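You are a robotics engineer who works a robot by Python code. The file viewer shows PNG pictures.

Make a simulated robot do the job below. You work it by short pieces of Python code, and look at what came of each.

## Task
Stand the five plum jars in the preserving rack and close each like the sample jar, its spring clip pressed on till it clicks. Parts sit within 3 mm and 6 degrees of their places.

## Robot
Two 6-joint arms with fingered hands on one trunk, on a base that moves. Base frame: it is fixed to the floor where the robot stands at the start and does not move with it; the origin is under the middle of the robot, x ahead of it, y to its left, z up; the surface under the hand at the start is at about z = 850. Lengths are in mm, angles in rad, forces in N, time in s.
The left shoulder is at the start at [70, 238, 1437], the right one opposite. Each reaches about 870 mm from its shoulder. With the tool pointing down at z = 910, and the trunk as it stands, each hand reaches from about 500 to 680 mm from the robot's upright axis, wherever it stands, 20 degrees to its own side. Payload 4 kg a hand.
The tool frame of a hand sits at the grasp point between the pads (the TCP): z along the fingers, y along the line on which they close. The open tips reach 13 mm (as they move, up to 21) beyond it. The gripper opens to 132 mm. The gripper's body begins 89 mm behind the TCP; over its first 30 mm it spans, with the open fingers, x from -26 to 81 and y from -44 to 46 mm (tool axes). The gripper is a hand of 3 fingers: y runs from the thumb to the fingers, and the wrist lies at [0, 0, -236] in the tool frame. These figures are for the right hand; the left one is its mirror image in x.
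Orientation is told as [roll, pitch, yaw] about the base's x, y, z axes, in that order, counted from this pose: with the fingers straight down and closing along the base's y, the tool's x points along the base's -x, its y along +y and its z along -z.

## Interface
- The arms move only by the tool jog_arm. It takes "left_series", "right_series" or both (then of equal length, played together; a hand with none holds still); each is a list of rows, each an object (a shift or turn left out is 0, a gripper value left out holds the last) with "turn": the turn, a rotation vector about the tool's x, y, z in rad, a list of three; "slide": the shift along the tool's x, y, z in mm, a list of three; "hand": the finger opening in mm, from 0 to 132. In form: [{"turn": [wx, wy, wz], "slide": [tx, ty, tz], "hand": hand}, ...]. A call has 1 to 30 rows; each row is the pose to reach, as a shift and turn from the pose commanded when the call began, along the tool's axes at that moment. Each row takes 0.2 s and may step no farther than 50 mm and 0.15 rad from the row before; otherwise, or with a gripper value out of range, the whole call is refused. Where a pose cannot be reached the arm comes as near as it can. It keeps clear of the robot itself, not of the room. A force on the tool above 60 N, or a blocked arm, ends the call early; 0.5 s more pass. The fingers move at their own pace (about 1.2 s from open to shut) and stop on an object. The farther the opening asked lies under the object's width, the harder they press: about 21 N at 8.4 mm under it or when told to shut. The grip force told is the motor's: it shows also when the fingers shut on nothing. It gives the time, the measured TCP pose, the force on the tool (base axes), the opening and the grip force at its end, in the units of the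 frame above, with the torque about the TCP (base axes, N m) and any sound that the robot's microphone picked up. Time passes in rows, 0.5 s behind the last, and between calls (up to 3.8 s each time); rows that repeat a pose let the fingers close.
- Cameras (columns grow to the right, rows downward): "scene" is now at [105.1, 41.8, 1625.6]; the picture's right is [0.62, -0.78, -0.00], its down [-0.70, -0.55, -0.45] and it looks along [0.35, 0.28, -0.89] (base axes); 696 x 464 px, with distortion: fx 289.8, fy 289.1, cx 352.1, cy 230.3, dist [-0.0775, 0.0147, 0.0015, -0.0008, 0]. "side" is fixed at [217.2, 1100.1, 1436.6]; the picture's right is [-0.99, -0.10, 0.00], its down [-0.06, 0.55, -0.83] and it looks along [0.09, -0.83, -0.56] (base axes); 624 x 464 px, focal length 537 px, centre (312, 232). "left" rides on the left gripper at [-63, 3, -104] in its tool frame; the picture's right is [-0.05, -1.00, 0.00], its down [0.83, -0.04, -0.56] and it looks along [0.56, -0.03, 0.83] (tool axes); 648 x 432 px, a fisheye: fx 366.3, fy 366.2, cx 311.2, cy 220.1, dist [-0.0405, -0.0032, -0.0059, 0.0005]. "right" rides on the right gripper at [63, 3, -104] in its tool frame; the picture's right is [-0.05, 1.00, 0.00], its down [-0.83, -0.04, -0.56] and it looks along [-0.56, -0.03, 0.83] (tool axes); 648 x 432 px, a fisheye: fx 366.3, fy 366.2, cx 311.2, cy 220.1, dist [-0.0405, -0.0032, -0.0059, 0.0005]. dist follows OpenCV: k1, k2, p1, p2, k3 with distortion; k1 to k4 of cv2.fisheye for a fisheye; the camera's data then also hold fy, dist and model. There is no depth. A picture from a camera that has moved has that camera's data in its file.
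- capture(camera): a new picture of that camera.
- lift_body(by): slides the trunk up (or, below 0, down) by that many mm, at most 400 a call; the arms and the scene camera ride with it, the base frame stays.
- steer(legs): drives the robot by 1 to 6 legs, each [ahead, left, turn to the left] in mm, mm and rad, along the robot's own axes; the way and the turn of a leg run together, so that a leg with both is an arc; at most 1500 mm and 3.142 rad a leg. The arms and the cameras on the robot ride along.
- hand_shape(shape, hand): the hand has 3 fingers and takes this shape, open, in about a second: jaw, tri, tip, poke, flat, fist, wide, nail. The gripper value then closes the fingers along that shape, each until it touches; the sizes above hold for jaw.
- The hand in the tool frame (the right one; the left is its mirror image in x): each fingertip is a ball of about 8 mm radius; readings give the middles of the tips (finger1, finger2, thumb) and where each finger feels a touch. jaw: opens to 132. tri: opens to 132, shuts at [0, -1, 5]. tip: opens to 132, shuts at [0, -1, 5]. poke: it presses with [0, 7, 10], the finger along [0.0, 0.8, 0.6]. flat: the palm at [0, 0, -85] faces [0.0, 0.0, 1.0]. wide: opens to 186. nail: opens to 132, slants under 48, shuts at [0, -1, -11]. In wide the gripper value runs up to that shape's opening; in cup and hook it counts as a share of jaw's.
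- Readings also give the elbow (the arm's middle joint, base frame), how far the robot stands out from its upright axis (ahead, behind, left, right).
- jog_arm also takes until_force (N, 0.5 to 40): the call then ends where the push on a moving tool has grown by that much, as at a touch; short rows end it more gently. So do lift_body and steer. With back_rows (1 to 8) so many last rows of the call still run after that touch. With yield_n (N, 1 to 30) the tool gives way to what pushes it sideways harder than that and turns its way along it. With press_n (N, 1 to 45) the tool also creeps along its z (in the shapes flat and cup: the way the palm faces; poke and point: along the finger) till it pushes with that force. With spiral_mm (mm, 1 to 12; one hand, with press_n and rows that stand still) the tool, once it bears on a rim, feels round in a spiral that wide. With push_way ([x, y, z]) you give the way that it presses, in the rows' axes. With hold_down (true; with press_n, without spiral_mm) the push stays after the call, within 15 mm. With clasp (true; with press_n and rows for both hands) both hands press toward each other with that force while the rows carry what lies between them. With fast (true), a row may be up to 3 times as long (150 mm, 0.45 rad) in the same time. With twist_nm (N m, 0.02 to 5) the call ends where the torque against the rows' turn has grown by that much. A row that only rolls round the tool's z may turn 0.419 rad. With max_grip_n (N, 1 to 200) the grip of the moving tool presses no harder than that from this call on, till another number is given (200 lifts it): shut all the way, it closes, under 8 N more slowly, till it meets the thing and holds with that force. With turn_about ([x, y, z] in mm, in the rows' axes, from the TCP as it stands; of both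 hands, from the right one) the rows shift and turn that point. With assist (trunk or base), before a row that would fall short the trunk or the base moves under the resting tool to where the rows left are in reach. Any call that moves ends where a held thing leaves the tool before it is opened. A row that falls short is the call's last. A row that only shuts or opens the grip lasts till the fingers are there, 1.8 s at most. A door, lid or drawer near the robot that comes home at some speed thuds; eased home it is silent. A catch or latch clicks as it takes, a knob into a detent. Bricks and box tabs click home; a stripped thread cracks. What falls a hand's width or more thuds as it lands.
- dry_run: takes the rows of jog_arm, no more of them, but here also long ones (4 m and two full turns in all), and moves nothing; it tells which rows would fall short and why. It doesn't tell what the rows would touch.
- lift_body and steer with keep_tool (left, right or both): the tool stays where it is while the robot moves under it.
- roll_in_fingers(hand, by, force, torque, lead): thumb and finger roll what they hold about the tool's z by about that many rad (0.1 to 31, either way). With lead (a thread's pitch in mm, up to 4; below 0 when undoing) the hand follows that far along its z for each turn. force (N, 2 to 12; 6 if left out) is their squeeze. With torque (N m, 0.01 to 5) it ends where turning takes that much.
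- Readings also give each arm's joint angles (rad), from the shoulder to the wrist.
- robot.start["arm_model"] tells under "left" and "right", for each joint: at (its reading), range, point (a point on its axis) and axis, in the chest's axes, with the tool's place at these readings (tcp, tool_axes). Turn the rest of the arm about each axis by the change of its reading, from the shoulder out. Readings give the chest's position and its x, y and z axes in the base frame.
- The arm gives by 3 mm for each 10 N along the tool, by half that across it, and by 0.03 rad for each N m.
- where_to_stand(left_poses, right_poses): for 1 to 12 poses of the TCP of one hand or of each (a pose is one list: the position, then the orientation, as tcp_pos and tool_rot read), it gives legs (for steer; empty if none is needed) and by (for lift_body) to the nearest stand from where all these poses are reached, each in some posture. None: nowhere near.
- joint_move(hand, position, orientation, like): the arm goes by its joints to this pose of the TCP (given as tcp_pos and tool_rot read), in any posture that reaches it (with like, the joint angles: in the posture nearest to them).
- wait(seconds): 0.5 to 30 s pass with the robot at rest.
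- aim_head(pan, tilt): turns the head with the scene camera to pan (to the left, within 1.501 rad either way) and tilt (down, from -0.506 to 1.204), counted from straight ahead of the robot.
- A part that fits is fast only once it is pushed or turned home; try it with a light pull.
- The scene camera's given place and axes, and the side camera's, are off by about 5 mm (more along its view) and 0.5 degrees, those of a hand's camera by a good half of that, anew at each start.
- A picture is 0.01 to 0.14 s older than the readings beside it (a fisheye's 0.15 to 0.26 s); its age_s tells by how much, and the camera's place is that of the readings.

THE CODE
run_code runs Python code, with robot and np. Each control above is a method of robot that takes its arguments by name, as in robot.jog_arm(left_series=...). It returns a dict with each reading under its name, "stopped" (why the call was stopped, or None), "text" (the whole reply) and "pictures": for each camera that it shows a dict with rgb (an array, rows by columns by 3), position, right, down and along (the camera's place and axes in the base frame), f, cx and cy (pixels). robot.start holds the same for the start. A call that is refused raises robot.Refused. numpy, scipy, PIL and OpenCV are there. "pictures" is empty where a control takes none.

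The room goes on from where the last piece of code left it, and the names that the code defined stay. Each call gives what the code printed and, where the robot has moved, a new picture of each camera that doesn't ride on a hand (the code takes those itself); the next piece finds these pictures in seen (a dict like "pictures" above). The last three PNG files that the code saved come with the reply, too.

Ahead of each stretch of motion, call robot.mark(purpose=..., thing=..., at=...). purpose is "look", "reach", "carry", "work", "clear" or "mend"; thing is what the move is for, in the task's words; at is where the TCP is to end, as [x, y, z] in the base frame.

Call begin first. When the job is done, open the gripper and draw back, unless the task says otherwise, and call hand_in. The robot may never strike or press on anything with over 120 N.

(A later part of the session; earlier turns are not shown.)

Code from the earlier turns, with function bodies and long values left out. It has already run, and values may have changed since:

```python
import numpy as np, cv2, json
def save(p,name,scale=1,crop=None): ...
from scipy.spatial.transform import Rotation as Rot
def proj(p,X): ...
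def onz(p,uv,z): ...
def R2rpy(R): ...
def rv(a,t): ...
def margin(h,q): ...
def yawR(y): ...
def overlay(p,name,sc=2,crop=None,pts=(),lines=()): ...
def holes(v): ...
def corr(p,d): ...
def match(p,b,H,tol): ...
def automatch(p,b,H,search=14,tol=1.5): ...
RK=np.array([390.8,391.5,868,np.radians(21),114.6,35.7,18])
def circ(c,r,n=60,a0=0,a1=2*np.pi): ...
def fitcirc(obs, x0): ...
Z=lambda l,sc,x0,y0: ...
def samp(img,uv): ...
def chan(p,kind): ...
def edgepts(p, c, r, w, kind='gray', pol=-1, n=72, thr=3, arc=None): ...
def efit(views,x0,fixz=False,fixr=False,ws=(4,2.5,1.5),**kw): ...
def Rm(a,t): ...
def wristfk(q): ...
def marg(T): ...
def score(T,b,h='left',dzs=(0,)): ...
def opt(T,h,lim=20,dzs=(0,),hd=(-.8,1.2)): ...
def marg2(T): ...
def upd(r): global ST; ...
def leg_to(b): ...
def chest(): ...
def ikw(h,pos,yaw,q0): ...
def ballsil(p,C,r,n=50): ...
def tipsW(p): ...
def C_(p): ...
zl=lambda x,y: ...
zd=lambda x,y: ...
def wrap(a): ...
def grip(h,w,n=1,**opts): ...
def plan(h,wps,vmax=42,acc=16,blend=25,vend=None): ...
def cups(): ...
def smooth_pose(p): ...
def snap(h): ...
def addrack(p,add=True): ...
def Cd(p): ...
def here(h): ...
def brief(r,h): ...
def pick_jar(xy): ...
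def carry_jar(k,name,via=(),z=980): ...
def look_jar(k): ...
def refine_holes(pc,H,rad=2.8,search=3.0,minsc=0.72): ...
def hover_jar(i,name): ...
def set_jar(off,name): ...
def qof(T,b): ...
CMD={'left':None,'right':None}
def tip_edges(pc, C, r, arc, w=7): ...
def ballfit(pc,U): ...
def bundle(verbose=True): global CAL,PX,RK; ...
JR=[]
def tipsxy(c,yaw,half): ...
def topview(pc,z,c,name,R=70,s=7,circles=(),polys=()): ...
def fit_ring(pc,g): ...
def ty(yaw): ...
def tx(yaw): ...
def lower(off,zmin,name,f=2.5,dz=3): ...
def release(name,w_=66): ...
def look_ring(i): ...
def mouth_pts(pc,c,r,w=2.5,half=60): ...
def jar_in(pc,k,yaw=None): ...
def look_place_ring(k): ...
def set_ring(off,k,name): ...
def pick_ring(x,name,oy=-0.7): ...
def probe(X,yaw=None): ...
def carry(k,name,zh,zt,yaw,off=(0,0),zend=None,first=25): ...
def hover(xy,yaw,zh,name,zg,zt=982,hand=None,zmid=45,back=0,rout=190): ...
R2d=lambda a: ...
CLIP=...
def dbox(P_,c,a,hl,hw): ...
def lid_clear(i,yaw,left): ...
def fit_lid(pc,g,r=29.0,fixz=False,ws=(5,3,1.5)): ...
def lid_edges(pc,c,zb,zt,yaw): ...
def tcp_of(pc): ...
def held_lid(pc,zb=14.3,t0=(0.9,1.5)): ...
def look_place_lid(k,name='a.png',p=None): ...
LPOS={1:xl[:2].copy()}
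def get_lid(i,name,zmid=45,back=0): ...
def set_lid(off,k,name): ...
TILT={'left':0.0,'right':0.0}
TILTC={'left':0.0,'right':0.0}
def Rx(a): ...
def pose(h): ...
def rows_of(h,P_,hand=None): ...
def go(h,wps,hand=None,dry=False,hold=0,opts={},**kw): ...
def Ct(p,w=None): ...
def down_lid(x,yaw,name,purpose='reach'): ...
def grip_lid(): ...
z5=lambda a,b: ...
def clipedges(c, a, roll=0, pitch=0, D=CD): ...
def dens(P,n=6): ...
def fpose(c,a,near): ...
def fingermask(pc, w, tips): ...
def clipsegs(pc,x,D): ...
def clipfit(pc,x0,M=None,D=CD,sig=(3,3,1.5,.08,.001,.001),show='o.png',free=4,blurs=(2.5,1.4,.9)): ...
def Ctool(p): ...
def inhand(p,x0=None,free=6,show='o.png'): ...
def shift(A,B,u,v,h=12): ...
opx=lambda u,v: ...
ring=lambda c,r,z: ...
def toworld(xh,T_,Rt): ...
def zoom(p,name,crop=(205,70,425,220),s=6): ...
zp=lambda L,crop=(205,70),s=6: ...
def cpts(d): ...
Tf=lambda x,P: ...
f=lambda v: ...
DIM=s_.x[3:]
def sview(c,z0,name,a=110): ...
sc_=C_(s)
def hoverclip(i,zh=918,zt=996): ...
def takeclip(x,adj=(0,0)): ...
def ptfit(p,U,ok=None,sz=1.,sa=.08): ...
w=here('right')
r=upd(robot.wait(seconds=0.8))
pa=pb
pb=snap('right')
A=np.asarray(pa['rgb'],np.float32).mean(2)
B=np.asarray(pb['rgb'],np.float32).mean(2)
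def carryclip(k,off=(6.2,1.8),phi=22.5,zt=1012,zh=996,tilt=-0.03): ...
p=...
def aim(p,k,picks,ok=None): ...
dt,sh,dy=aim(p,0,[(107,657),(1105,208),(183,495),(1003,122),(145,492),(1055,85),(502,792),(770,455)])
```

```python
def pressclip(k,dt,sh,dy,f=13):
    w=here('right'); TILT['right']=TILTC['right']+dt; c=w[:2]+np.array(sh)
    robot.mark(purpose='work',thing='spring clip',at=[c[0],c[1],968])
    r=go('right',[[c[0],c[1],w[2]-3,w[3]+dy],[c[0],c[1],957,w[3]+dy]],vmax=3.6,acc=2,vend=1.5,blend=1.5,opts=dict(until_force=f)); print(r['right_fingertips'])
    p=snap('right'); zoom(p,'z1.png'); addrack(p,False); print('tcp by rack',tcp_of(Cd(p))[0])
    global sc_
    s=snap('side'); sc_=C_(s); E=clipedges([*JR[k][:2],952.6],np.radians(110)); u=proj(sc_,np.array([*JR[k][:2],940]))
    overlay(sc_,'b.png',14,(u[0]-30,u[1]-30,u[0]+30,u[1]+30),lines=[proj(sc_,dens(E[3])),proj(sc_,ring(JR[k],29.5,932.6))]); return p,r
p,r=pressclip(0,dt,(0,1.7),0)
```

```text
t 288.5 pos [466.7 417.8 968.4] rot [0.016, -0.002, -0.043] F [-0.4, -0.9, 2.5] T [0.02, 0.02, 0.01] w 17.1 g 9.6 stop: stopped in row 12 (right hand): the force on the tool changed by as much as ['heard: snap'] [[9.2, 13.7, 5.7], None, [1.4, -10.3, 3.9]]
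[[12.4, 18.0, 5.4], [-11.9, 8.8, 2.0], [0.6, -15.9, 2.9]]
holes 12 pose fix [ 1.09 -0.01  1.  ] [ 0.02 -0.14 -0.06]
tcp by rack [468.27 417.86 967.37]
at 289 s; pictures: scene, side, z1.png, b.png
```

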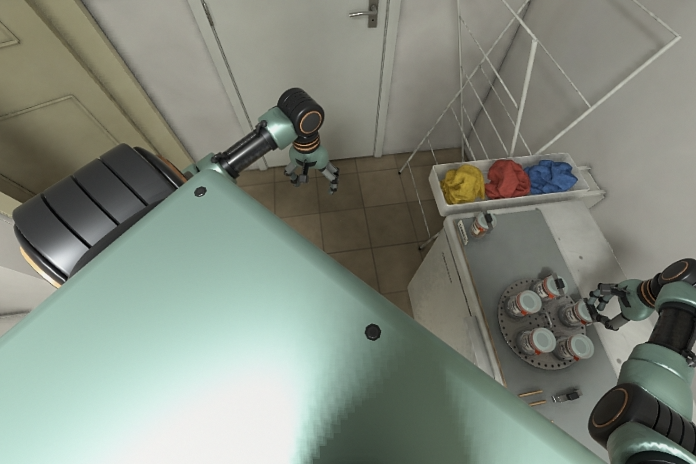

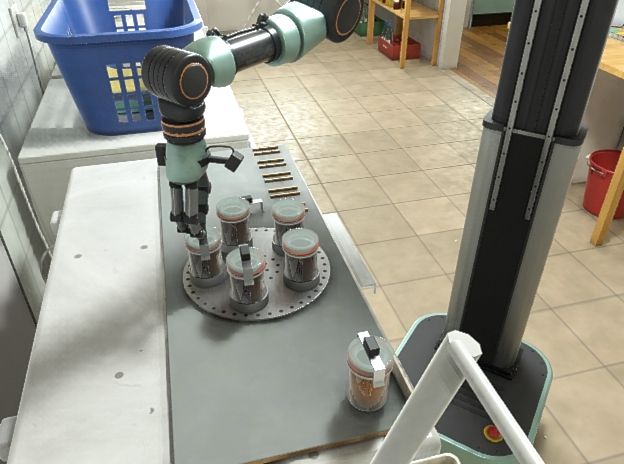

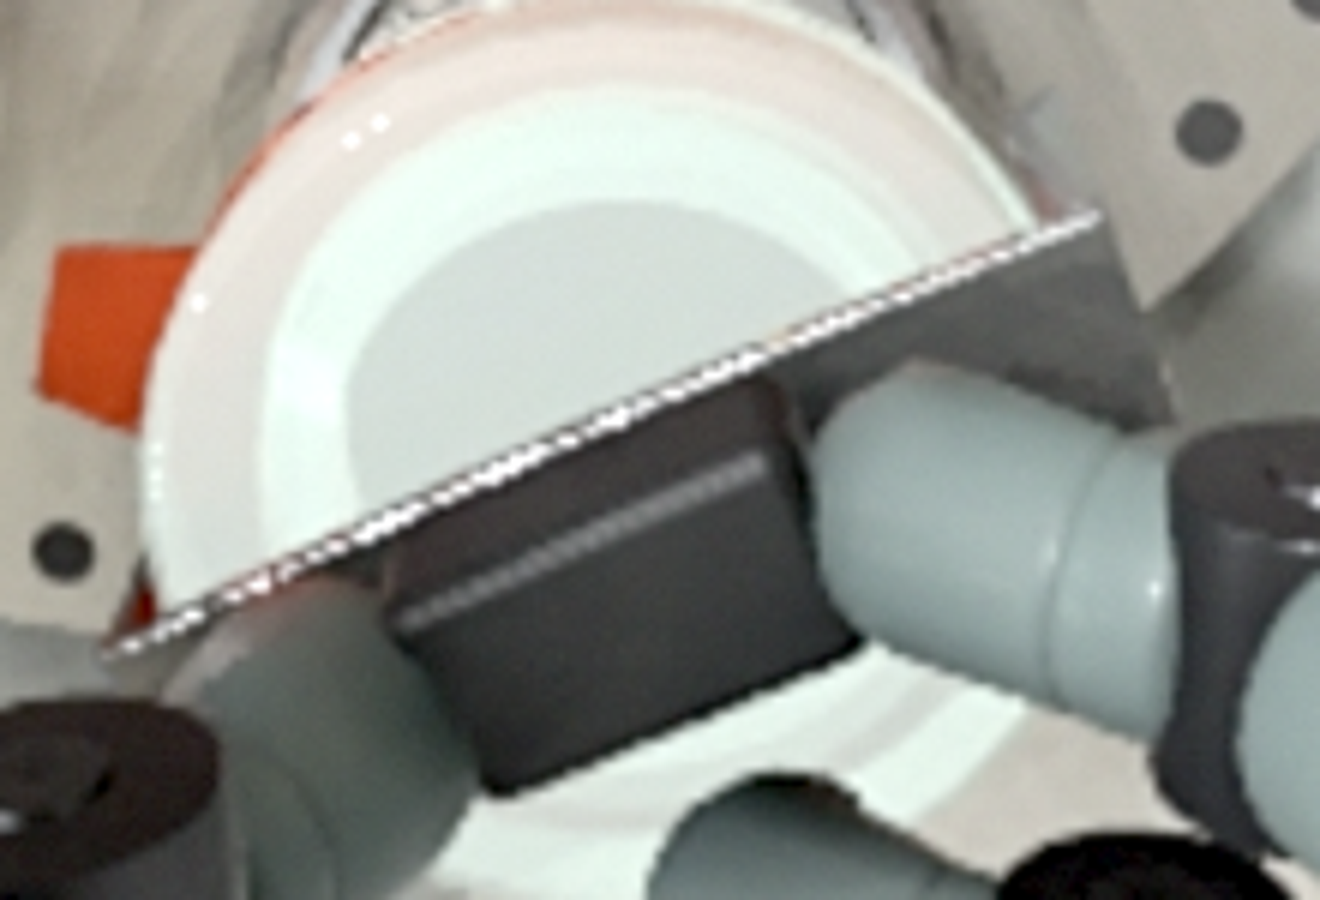

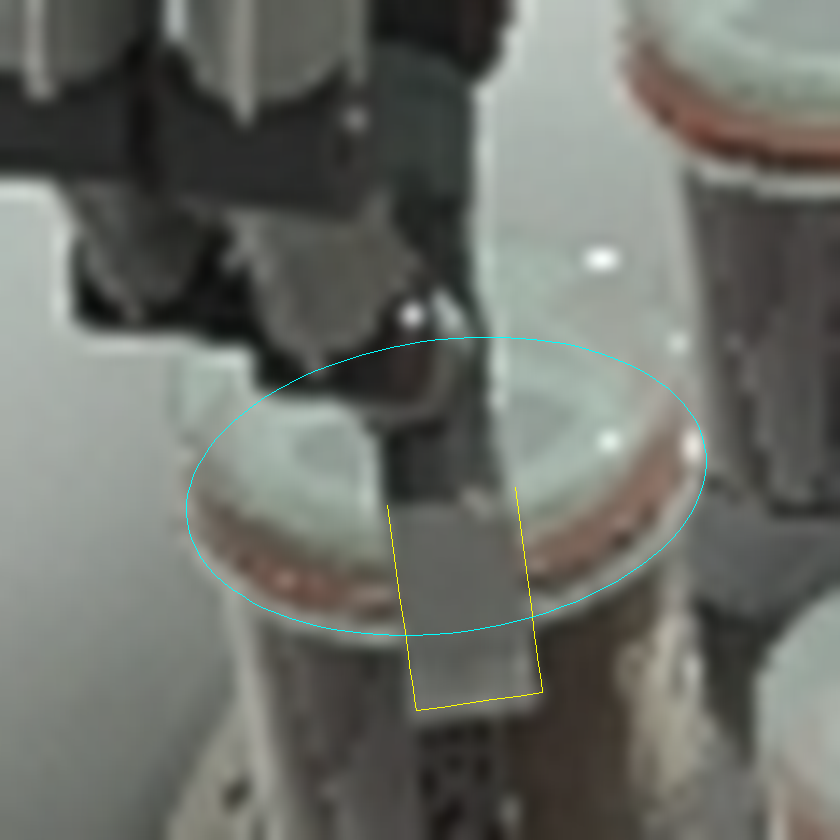

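```python
def letgo():
    w=here('right'); robot.mark(purpose='clear',thing='spring clip',at=[w[0],w[1],995])
    r=upd(robot.jog_arm(right_series=[{'slide':[0,0,-1.2],'hand':33}],max_grip_n=16)); brief(r,'right'); CMD['right']=None
def hoverclip(i,zh=918,zt=996):
    g=fpose(CLIP[i][:2],CLIP[i][2],1.5); TILT['right']=-0.015; w=here('right')
    robot.mark(purpose='reach',thing='spring clip',at=[g[0],g[1],900])
    d=g[:2]-w[:2]; Ld=np.linalg.norm(d); u=d/Ld
    ss=np.linspace(0,Ld,100); out=np.linalg.norm(w[:2]+ss[:,None]*u-RK[:2],axis=1)>200
    dy=wrap(g[2]-w[3])
    if out.any() and ss[out.argmax()]<Ld-40:
        s1=ss[out.argmax()]; m=w[:2]+u*s1; W=[[w[0],w[1],zt,w[3]],[m[0],m[1],zt,w[3]+dy*s1/Ld],[g[0],g[1],zh+30,g[2]],[g[0],g[1],zh,g[2]]]; bl=[16,40,22]
    else: W=[[w[0],w[1],zt,w[3]],[g[0],g[1],zt-3,g[2]],[g[0],g[1],zh,g[2]]]; bl=[16,36]
    kw=dict(vmax=42,acc=10,vend=4,blend=bl,hold=1)
    go('right',W,dry=True,**kw); r=go('right',W,hand=33,**kw); print(r['right_fingertips'])
    p=snap('right'); pc=Ct(p); w=here('right')
    x=clipfit(pc,[*CLIP[i][:2],887.3,CLIP[i][2]],fingermask(pc,w,p['tips']),sig=(3,3,.7,.08,.001,.001),blurs=(4,2.5,1.4,.9)); print(x[:3],np.degrees(x[3]),'hand',w,'->',fpose(x,x[3],w[3]))
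    return p,x
letgo(); p,x=hoverclip(1); save(p,'r0.png',2)
```

```text
t 289.5 pos [467.6 417.2 968.2] rot [0.016, -0.002, -0.043] F [-0.1, -0.3, 0.3] T [0.0, 0.0, 0.03] w 32.4 g 0.1 stop:  [] 
t 294.3 pos [438.1 218.6 917.6] rot [0.018, 0.006, 1.642] F [1.6, 0.1, -1.1] T [-0.02, 0.0, -0.01] w 34.4 g 0.1 stop:  [] 
   miss [ 0.77 -1.22 -0.4 ]
[[11.5, 25.5, 4.5], [-11.7, 23.9, 5.5], [0.3, -25.9, 4.8]]
[437.61 212.2  885.76] 26.193065350561046 hand [437.33 219.82 918.     1.65] -> [437.61 218.22   1.65]
at 294 s; pictures: scene, side, o.png, r0.png
```

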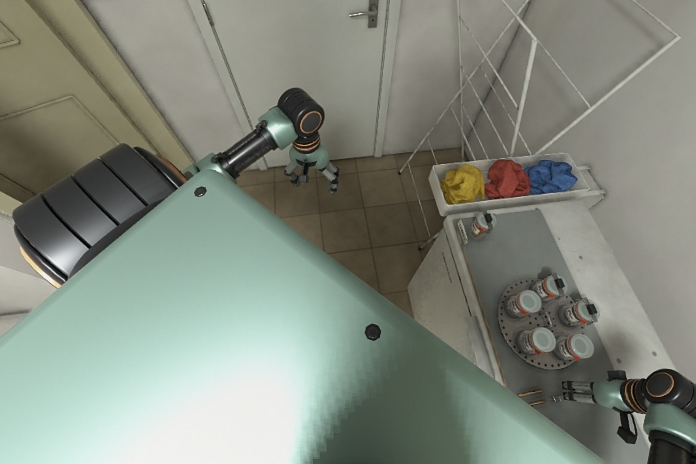

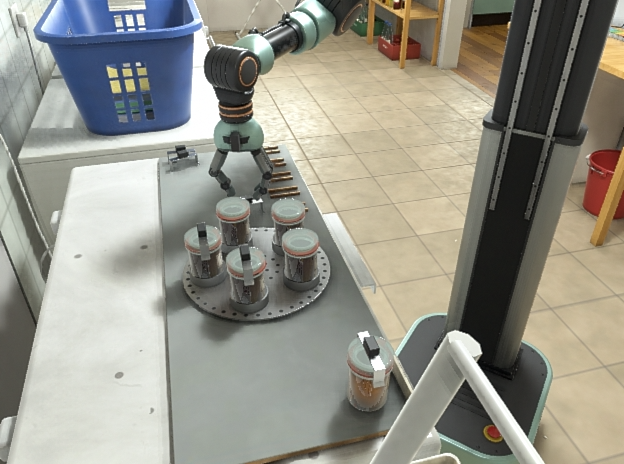

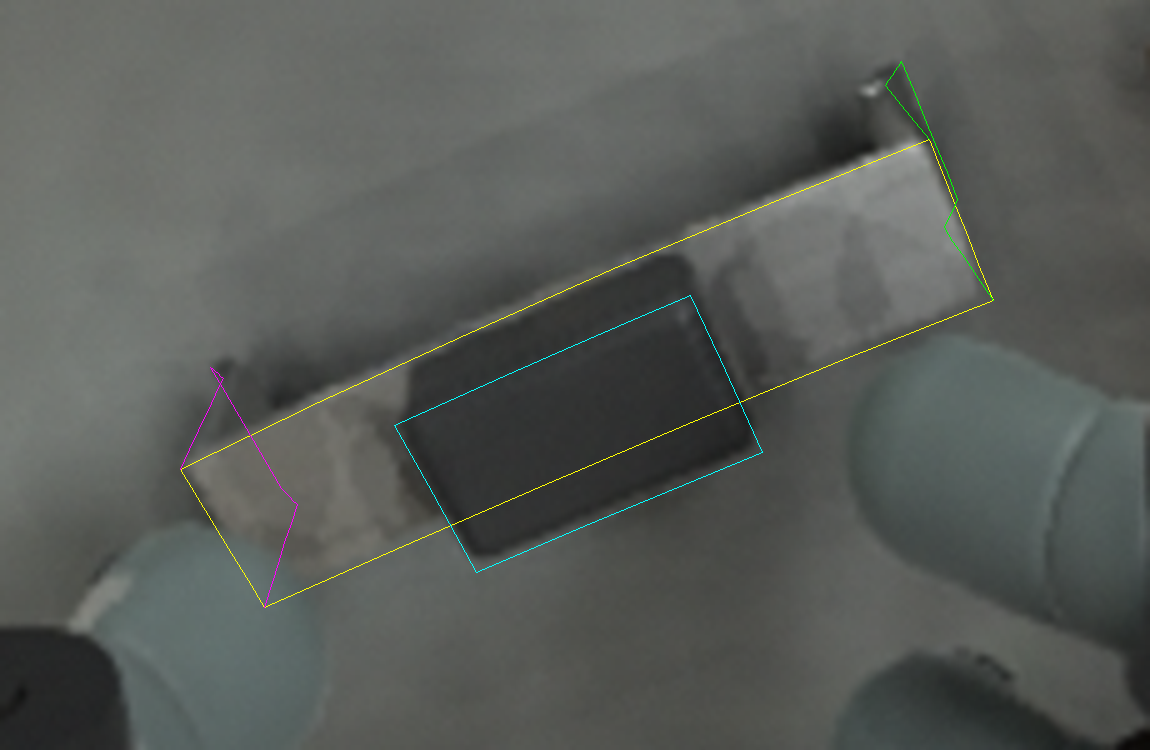

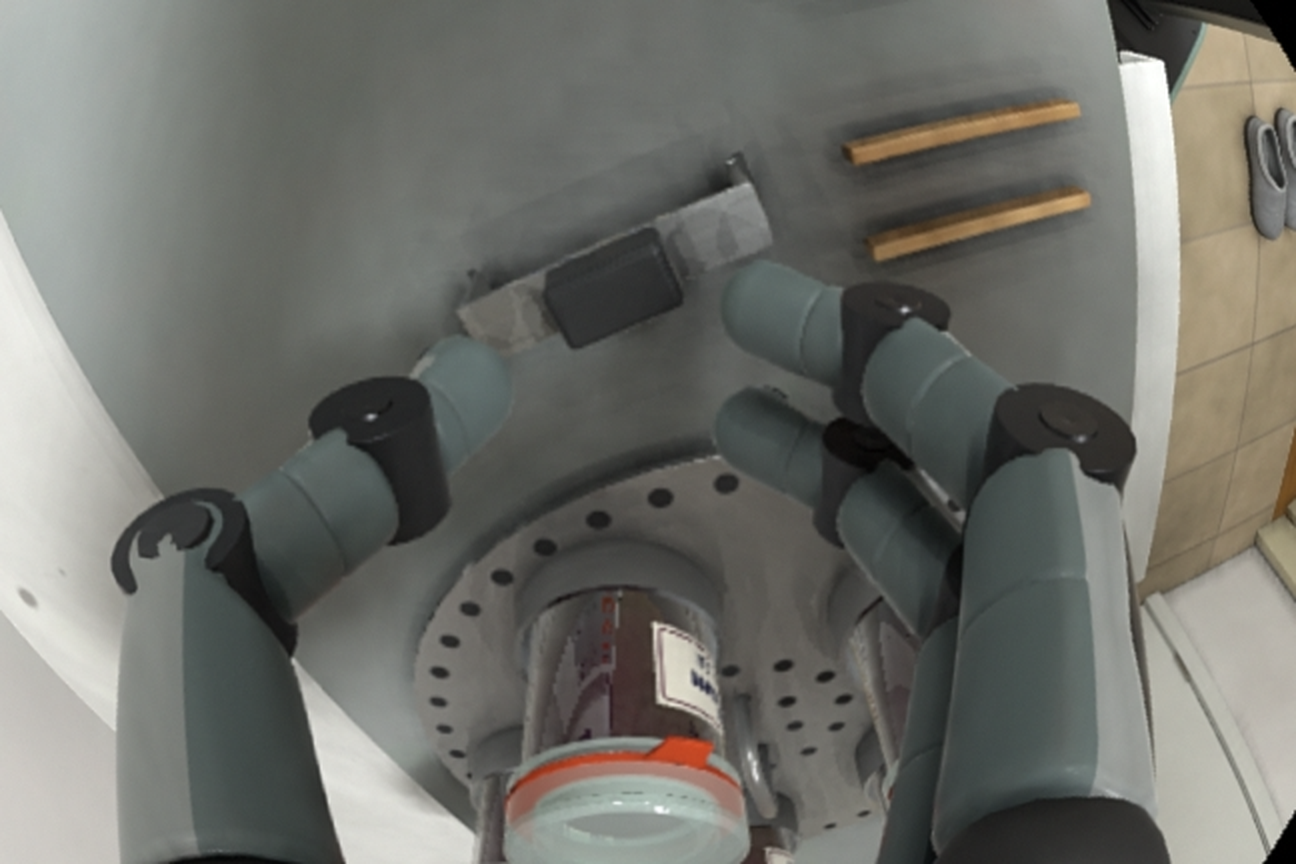

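```python
def takeclip(x,adj=(0,0)):
    w=here('right'); g=fpose(x,x[3],w[3]); g[:2]+=adj
    robot.mark(purpose='reach',thing='spring clip',at=[g[0],g[1],x[2]+14])
    r=go('right',[[g[0],g[1],w[2]-6,g[2]],[g[0],g[1],x[2]+9,g[2]]],vmax=4,acc=3,vend=.6,blend=3,opts=dict(until_force=2.5)); print(r['right_fingertips'])
    if not r['stopped']: raise RuntimeError('no touch')
    rows=[{'slide':[0,0,.8],'hand':33},{'slide':[0,0,1.3],'hand':12}]
    r=upd(robot.jog_arm(right_series=rows,press_n=3.5,max_grip_n=12)); brief(r,'right'); CMD['right']=None; print(r['right_fingertips'])
    p=snap('right'); zoom(p,'z1.png'); return p
p=takeclip(x,(0,.4))
```

```text
t 296.4 pos [438.3 218.3 902. ] rot [0.015, 0.006, 1.65] F [-0.3, -0.2, 1.9] T [0.01, -0.04, 0.01] w 32.3 g 0.1 stop: stopped in row 8 (right hand): the force on the tool changed by as much as  [] [None, None, [-2.6, -27.9, 13.8]]
[[11.5, 25.5, 4.5], [-11.7, 23.9, 5.5], [0.0, -25.6, 4.2]]
t 298.4 pos [439.6 218.  900.1] rot [0.019, 0.008, 1.65] F [1.0, 0.4, 4.9] T [-0.11, 0.06, 0.01] w 17.9 g 11.9 stop:  [] [[10.3, 15.0, 8.5], None, [2.4, -8.7, 4.2]]
[[11.9, 18.5, 5.2], [-11.8, 7.8, 2.9], [-0.4, -15.6, 3.3]]
at 298 s; pictures: scene, side, z1.png
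```

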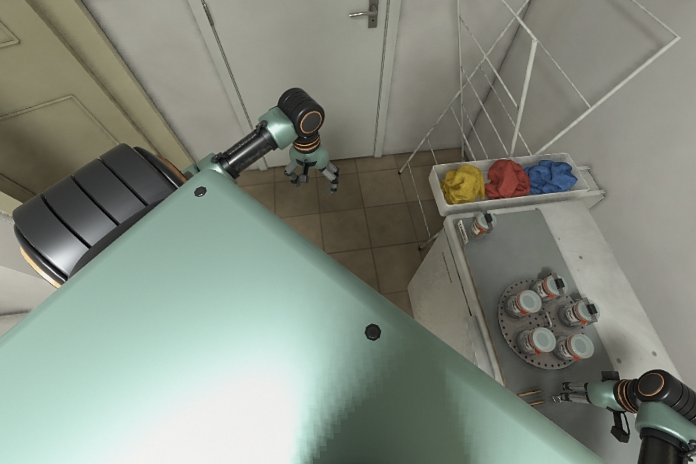

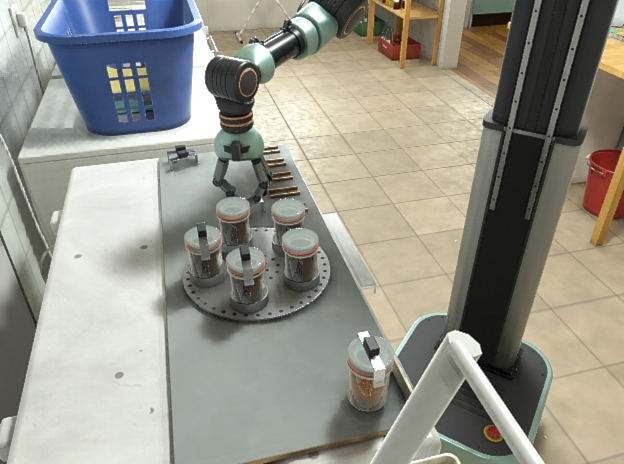

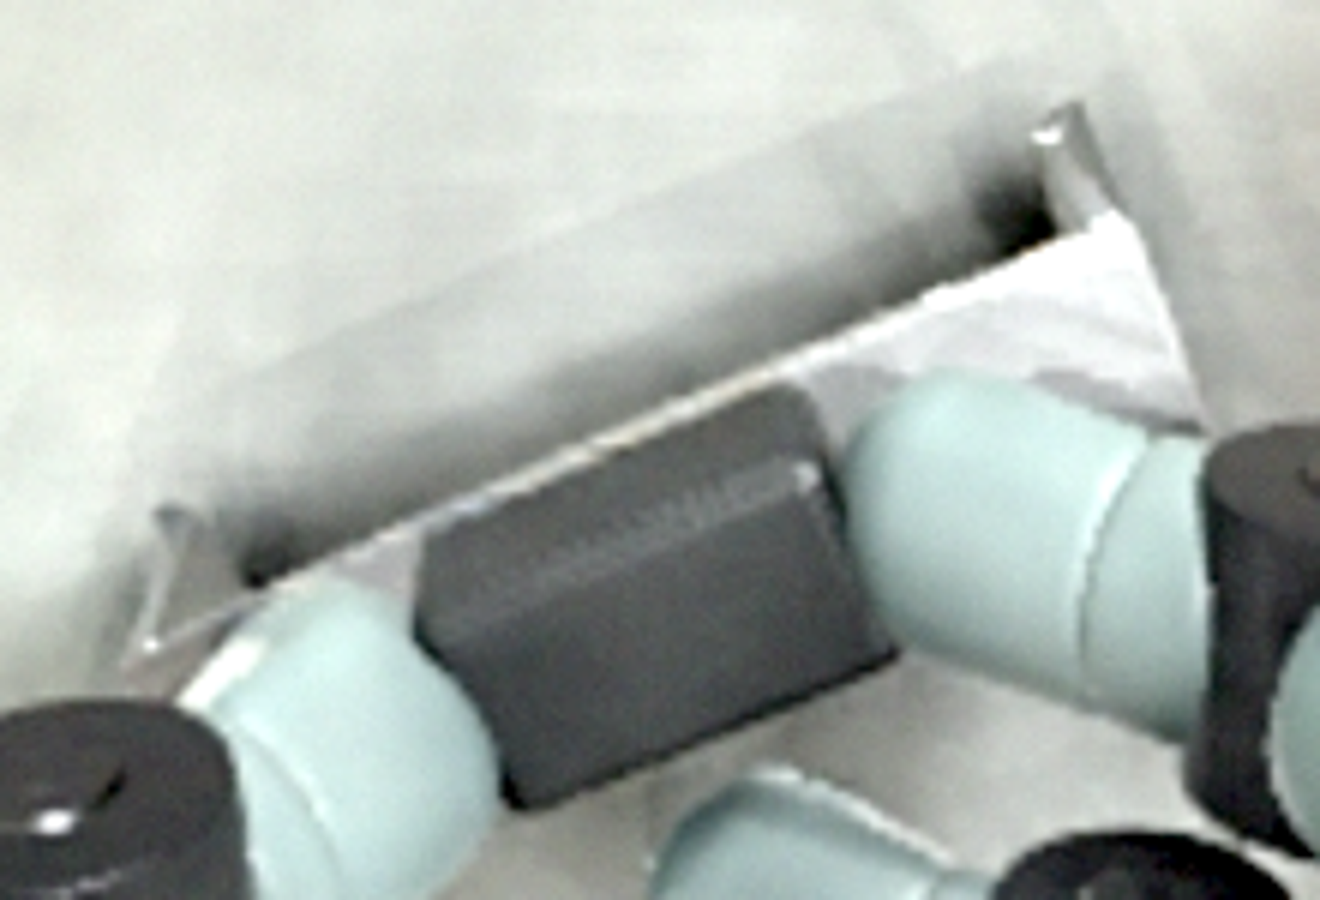

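```python
xh=ptfit(p,zp([(122,665),(1128,217),(195,508),(1035,135),(153,510),(1078,100),(522,812),(807,475)]),sz=3)
Rc=Rot.from_euler('xyz',[xh[4],xh[5],xh[3]]).as_matrix(); tz=((p['tips']@(yawR(0)@Rx(TILTC['right'])).T-xh[:3])@Rc)[[0,2],2]
if tz.max()<12.2:
    p=carryclip(2,zt=1016,zh=998,tilt=-0.012); save(p,'r0.png',2)
```

```text
band tx,ty [6.22 2.71] z -13.6 phi,roll,pitch [22.23  0.77  0.21] knee [6.46 2.53] res 1.7093589728024128
   tips in clip frame [[16.8, -0.6, 8.7], [-19.4, 0.9, 9.9]]
t 303.0 pos [309.8 407.  996.9] rot [0.02, -0.001, -0.043] F [-1.0, 0.4, -1.0] T [-0.03, 0.0, 0.03] w 16.7 g 11.4 stop:  [] [[9.4, 13.5, 6.0], None, [2.3, -8.0, 4.0]]
   miss [-1.18 -2.15 -1.1 ]
[[11.9, 18.5, 5.2], [-12.1, 6.9, 1.9], [-0.4, -15.6, 3.3]]
holes 18 pose fix [ 0.71 -0.02 -0.43] [-0.03  0.02 -0.01]
at 303 s; pictures: scene, side, z1.png, r0.png
```

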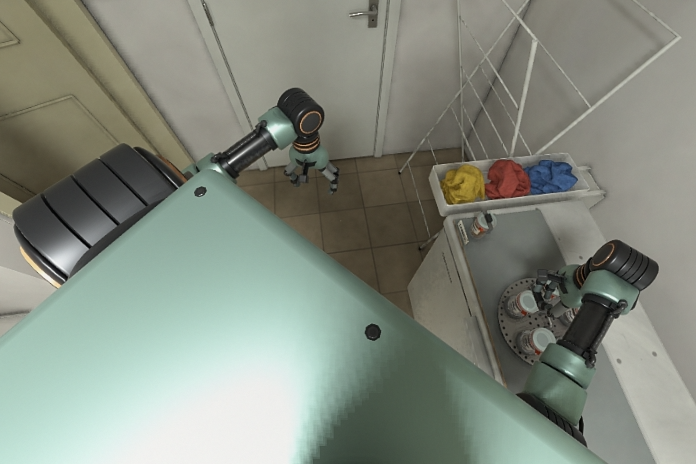

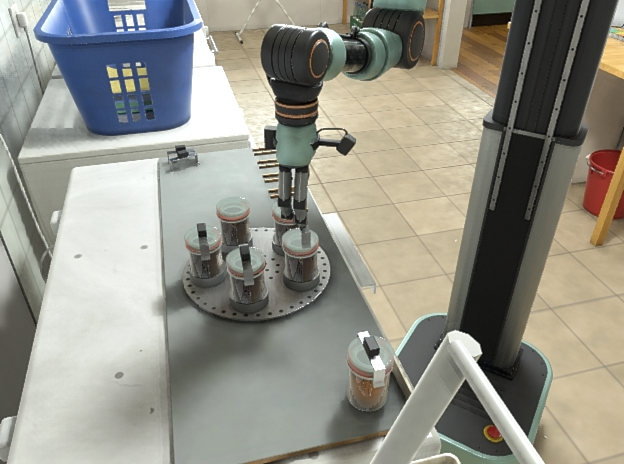

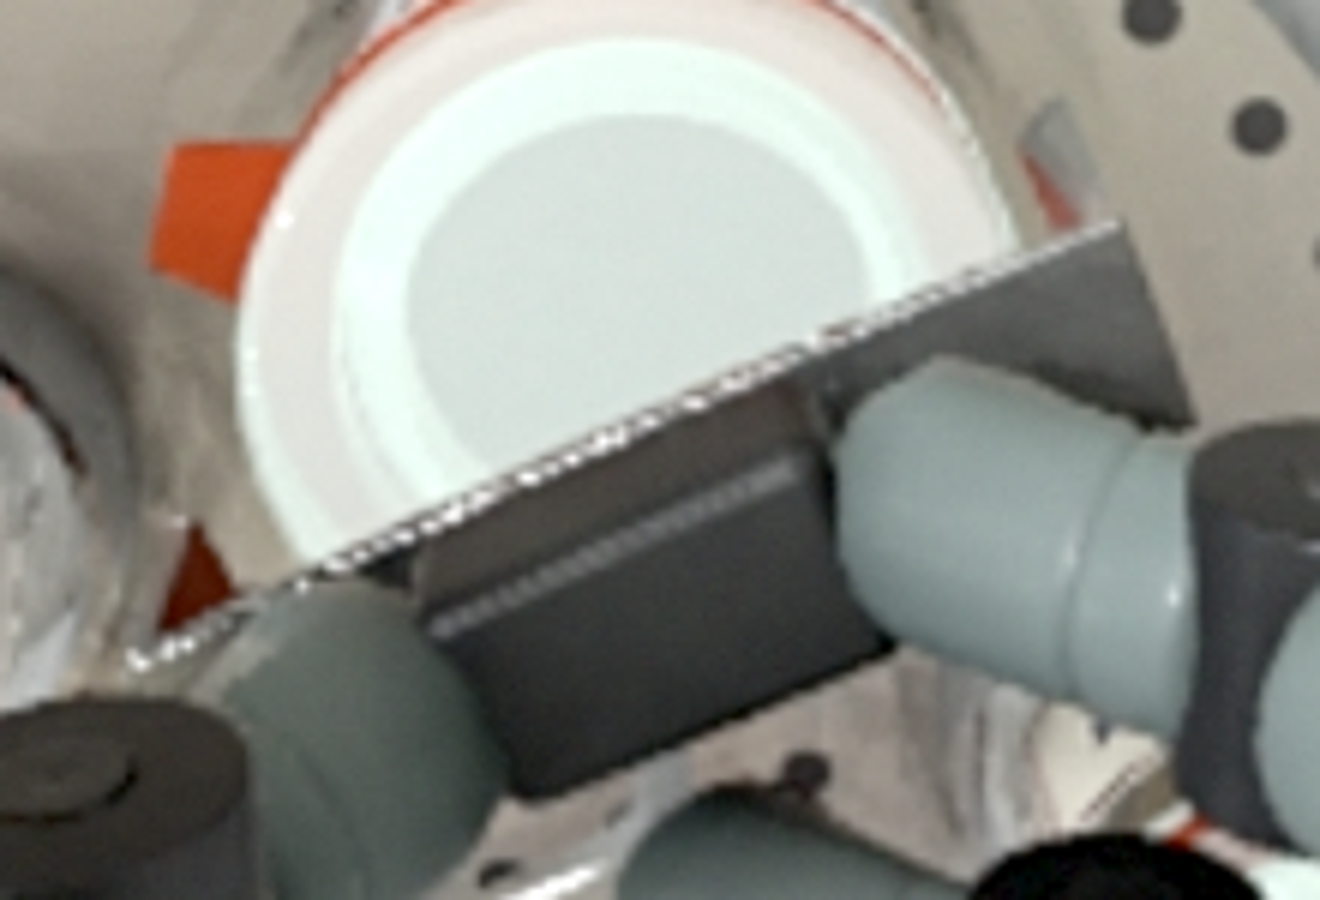

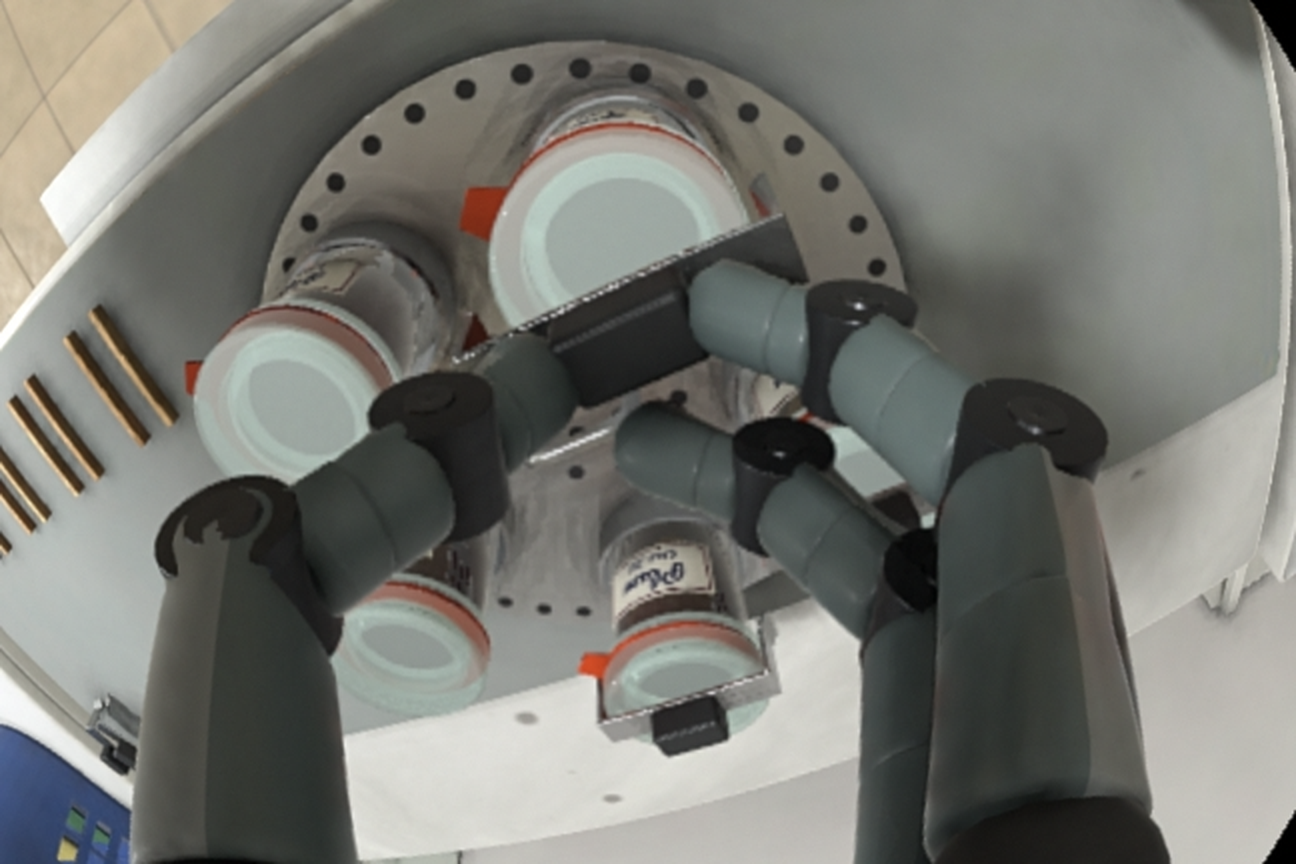

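```python
dt,sh,dy=aim(p,2,[(124,668),(1125,220),(195,513),(1020,138),(160,518),(1062,100),(530,805),(793,468)])
```

```text
tcp by rack [309.47 408.5  997.75] [ 0.02 -0.   -0.04] cmd [310.68 408.61 997.73  -0.04]
band tx,ty [5.64 2.52] z -15.1 phi,roll,pitch [22.7   0.51  0.84] knee [5.69 2.16] res 2.0378976721033837
   tips in clip frame [[17.1, -0.3, 10.4], [-19.2, 1.5, 11.3]]
band [303.98 411.4  982.68] [110.24   0.21   0.38] knees [303.95 411.24 961.17] lid [304.92 411.41 944.    17.59] (48, 50) LPOS [305.97 411.1 ] jar [304.86 411.22]
dtilt -0.007 shift [ 1.28 -0.26] dyaw -0.2
at 303 s; pictures: none, as the robot has not moved
```

```python
p,r=pressclip(2,dt,(0.5,-0.6),0)
```

```text
t 306.1 pos [309.9 409.1 968.3] rot [0.024, -0.004, -0.043] F [1.4, 0.0, 1.6] T [0.03, 0.03, 0.02] w 16.7 g 12.1 stop: stopped in row 13 (right hand): the force on the tool changed by as much as ['heard: snap'] [[8.8, 13.6, 4.9], None, [2.0, -8.7, 3.7]]
[[11.9, 18.5, 5.2], [-12.1, 6.9, 1.9], [-0.4, -15.6, 3.3]]
holes 19 pose fix [ 0.6  -0.37  0.18] [ 0.    0.01 -0.05]
tcp by rack [309.91 409.3  967.6 ]
at 306 s; pictures: scene, side, z1.png, b.png
```

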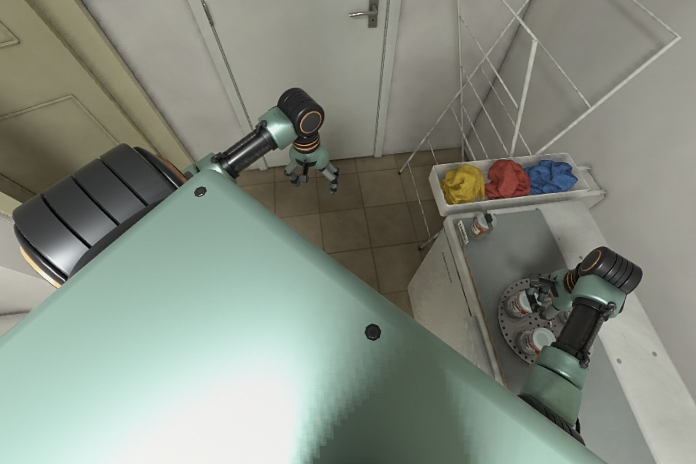

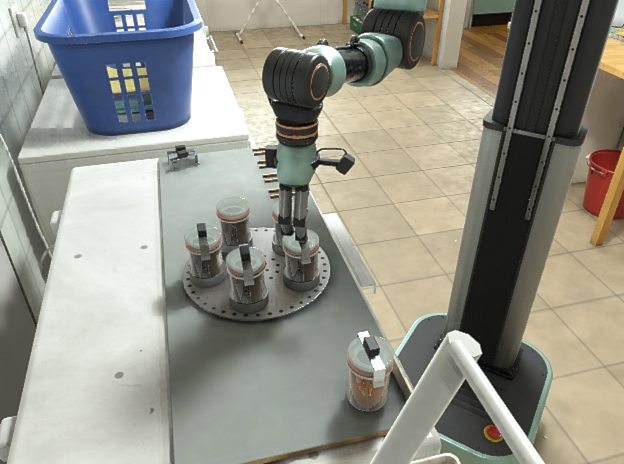

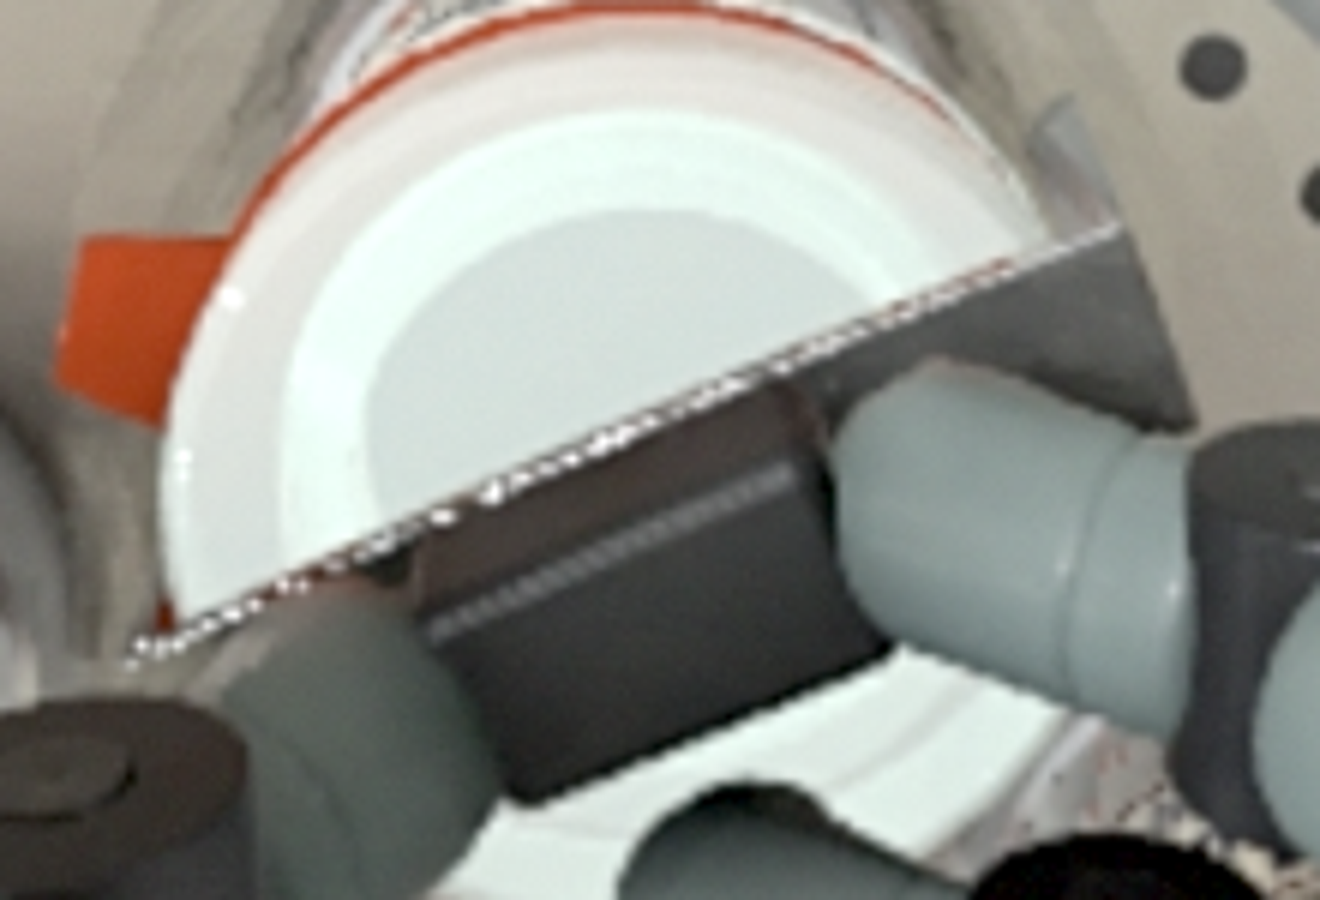

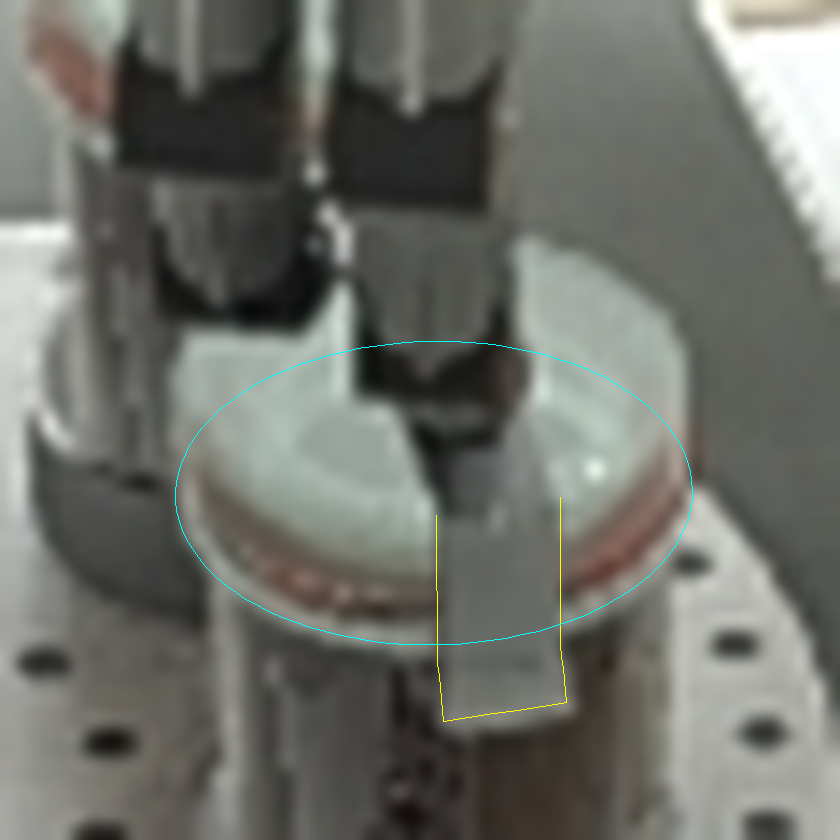

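```python
print(onz(sc_,np.array([[100,132],[170,128]]),850), onz(sc_,np.array([[100,132],[170,128]]),820))
for z in(1050,1100,1150): print(z,onz(sc_,np.array([[45,38],[130,35]]),z).round().tolist())
E3=clipedges([*CLIP[3][:2],886.4],CLIP[3][2]); E4=clipedges([*CLIP[4][:2],886.4],CLIP[4][2])
overlay(sc_,'o.png',16,(155,135,210,180),lines=[proj(sc_,dens(e)) for e in(E3[0],E3[1],E4[0],E4[1])])
```

```text
[[ 909.95 -160.36  850.  ]
 [ 733.89 -205.56  850.  ]] [[ 945.44 -224.96  820.  ]
 [ 760.37 -272.48  820.  ]]
1050 [[1082.0, -306.0, 1050.0], [867.0, -361.0, 1050.0]]
1100 [[970.0, -123.0, 1100.0], [783.0, -171.0, 1100.0]]
1150 [[858.0, 59.0, 1150.0], [699.0, 18.0, 1150.0]]
at 306 s; pictures: o.png
```

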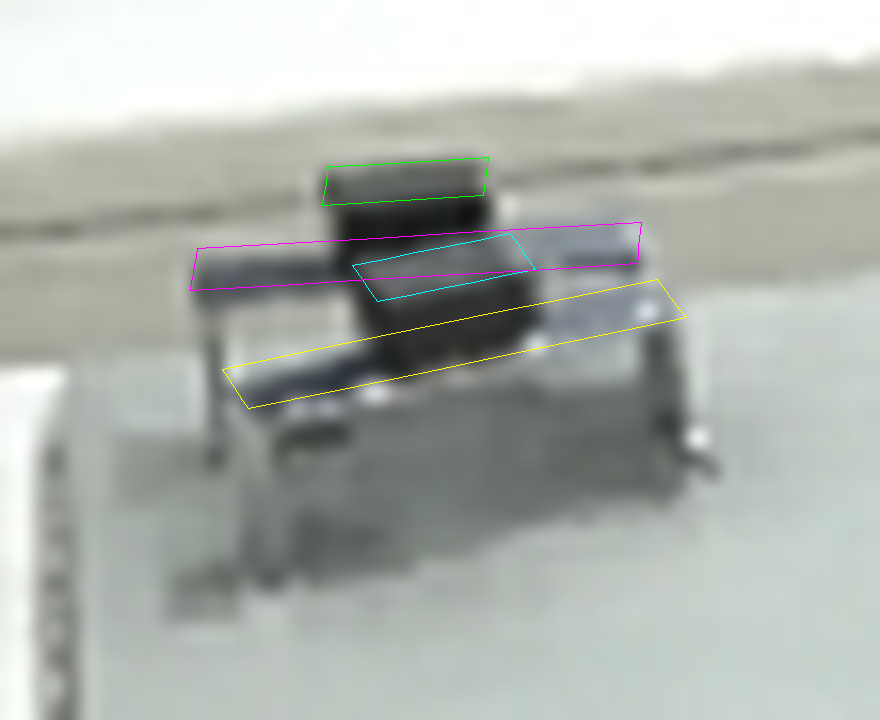

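```python
CLIP[3][:2]+=[0,3]; CLIP[4][:2]+=[0,3]
letgo(); p,x=hoverclip(3); save(p,'r0.png',2)
```

```text
t 307.5 pos [310.5 407.8 970. ] rot [0.025, -0.005, -0.042] F [0.4, 0.0, -0.8] T [0.02, 0.05, 0.01] w 33.4 g 0.0 stop:  [] 
t 312.9 pos [620.4  35.5 915.8] rot [0.021, 0.003, 1.769] F [0.0, 0.0, -0.1] T [-0.01, 0.0, 0.01] w 33.3 g 0.1 stop:  [] 
   miss [-0.89  0.52 -2.2 ]
[[12.5, 24.8, 4.5], [-11.2, 23.8, 5.0], [-0.5, -25.2, 4.1]]
[621.38  27.61 888.67] 40.13271473805049 hand [621.07  35.11 917.45   1.77] -> [619.93  33.46   1.9 ]
at 313 s; pictures: scene, side, o.png, r0.png
```

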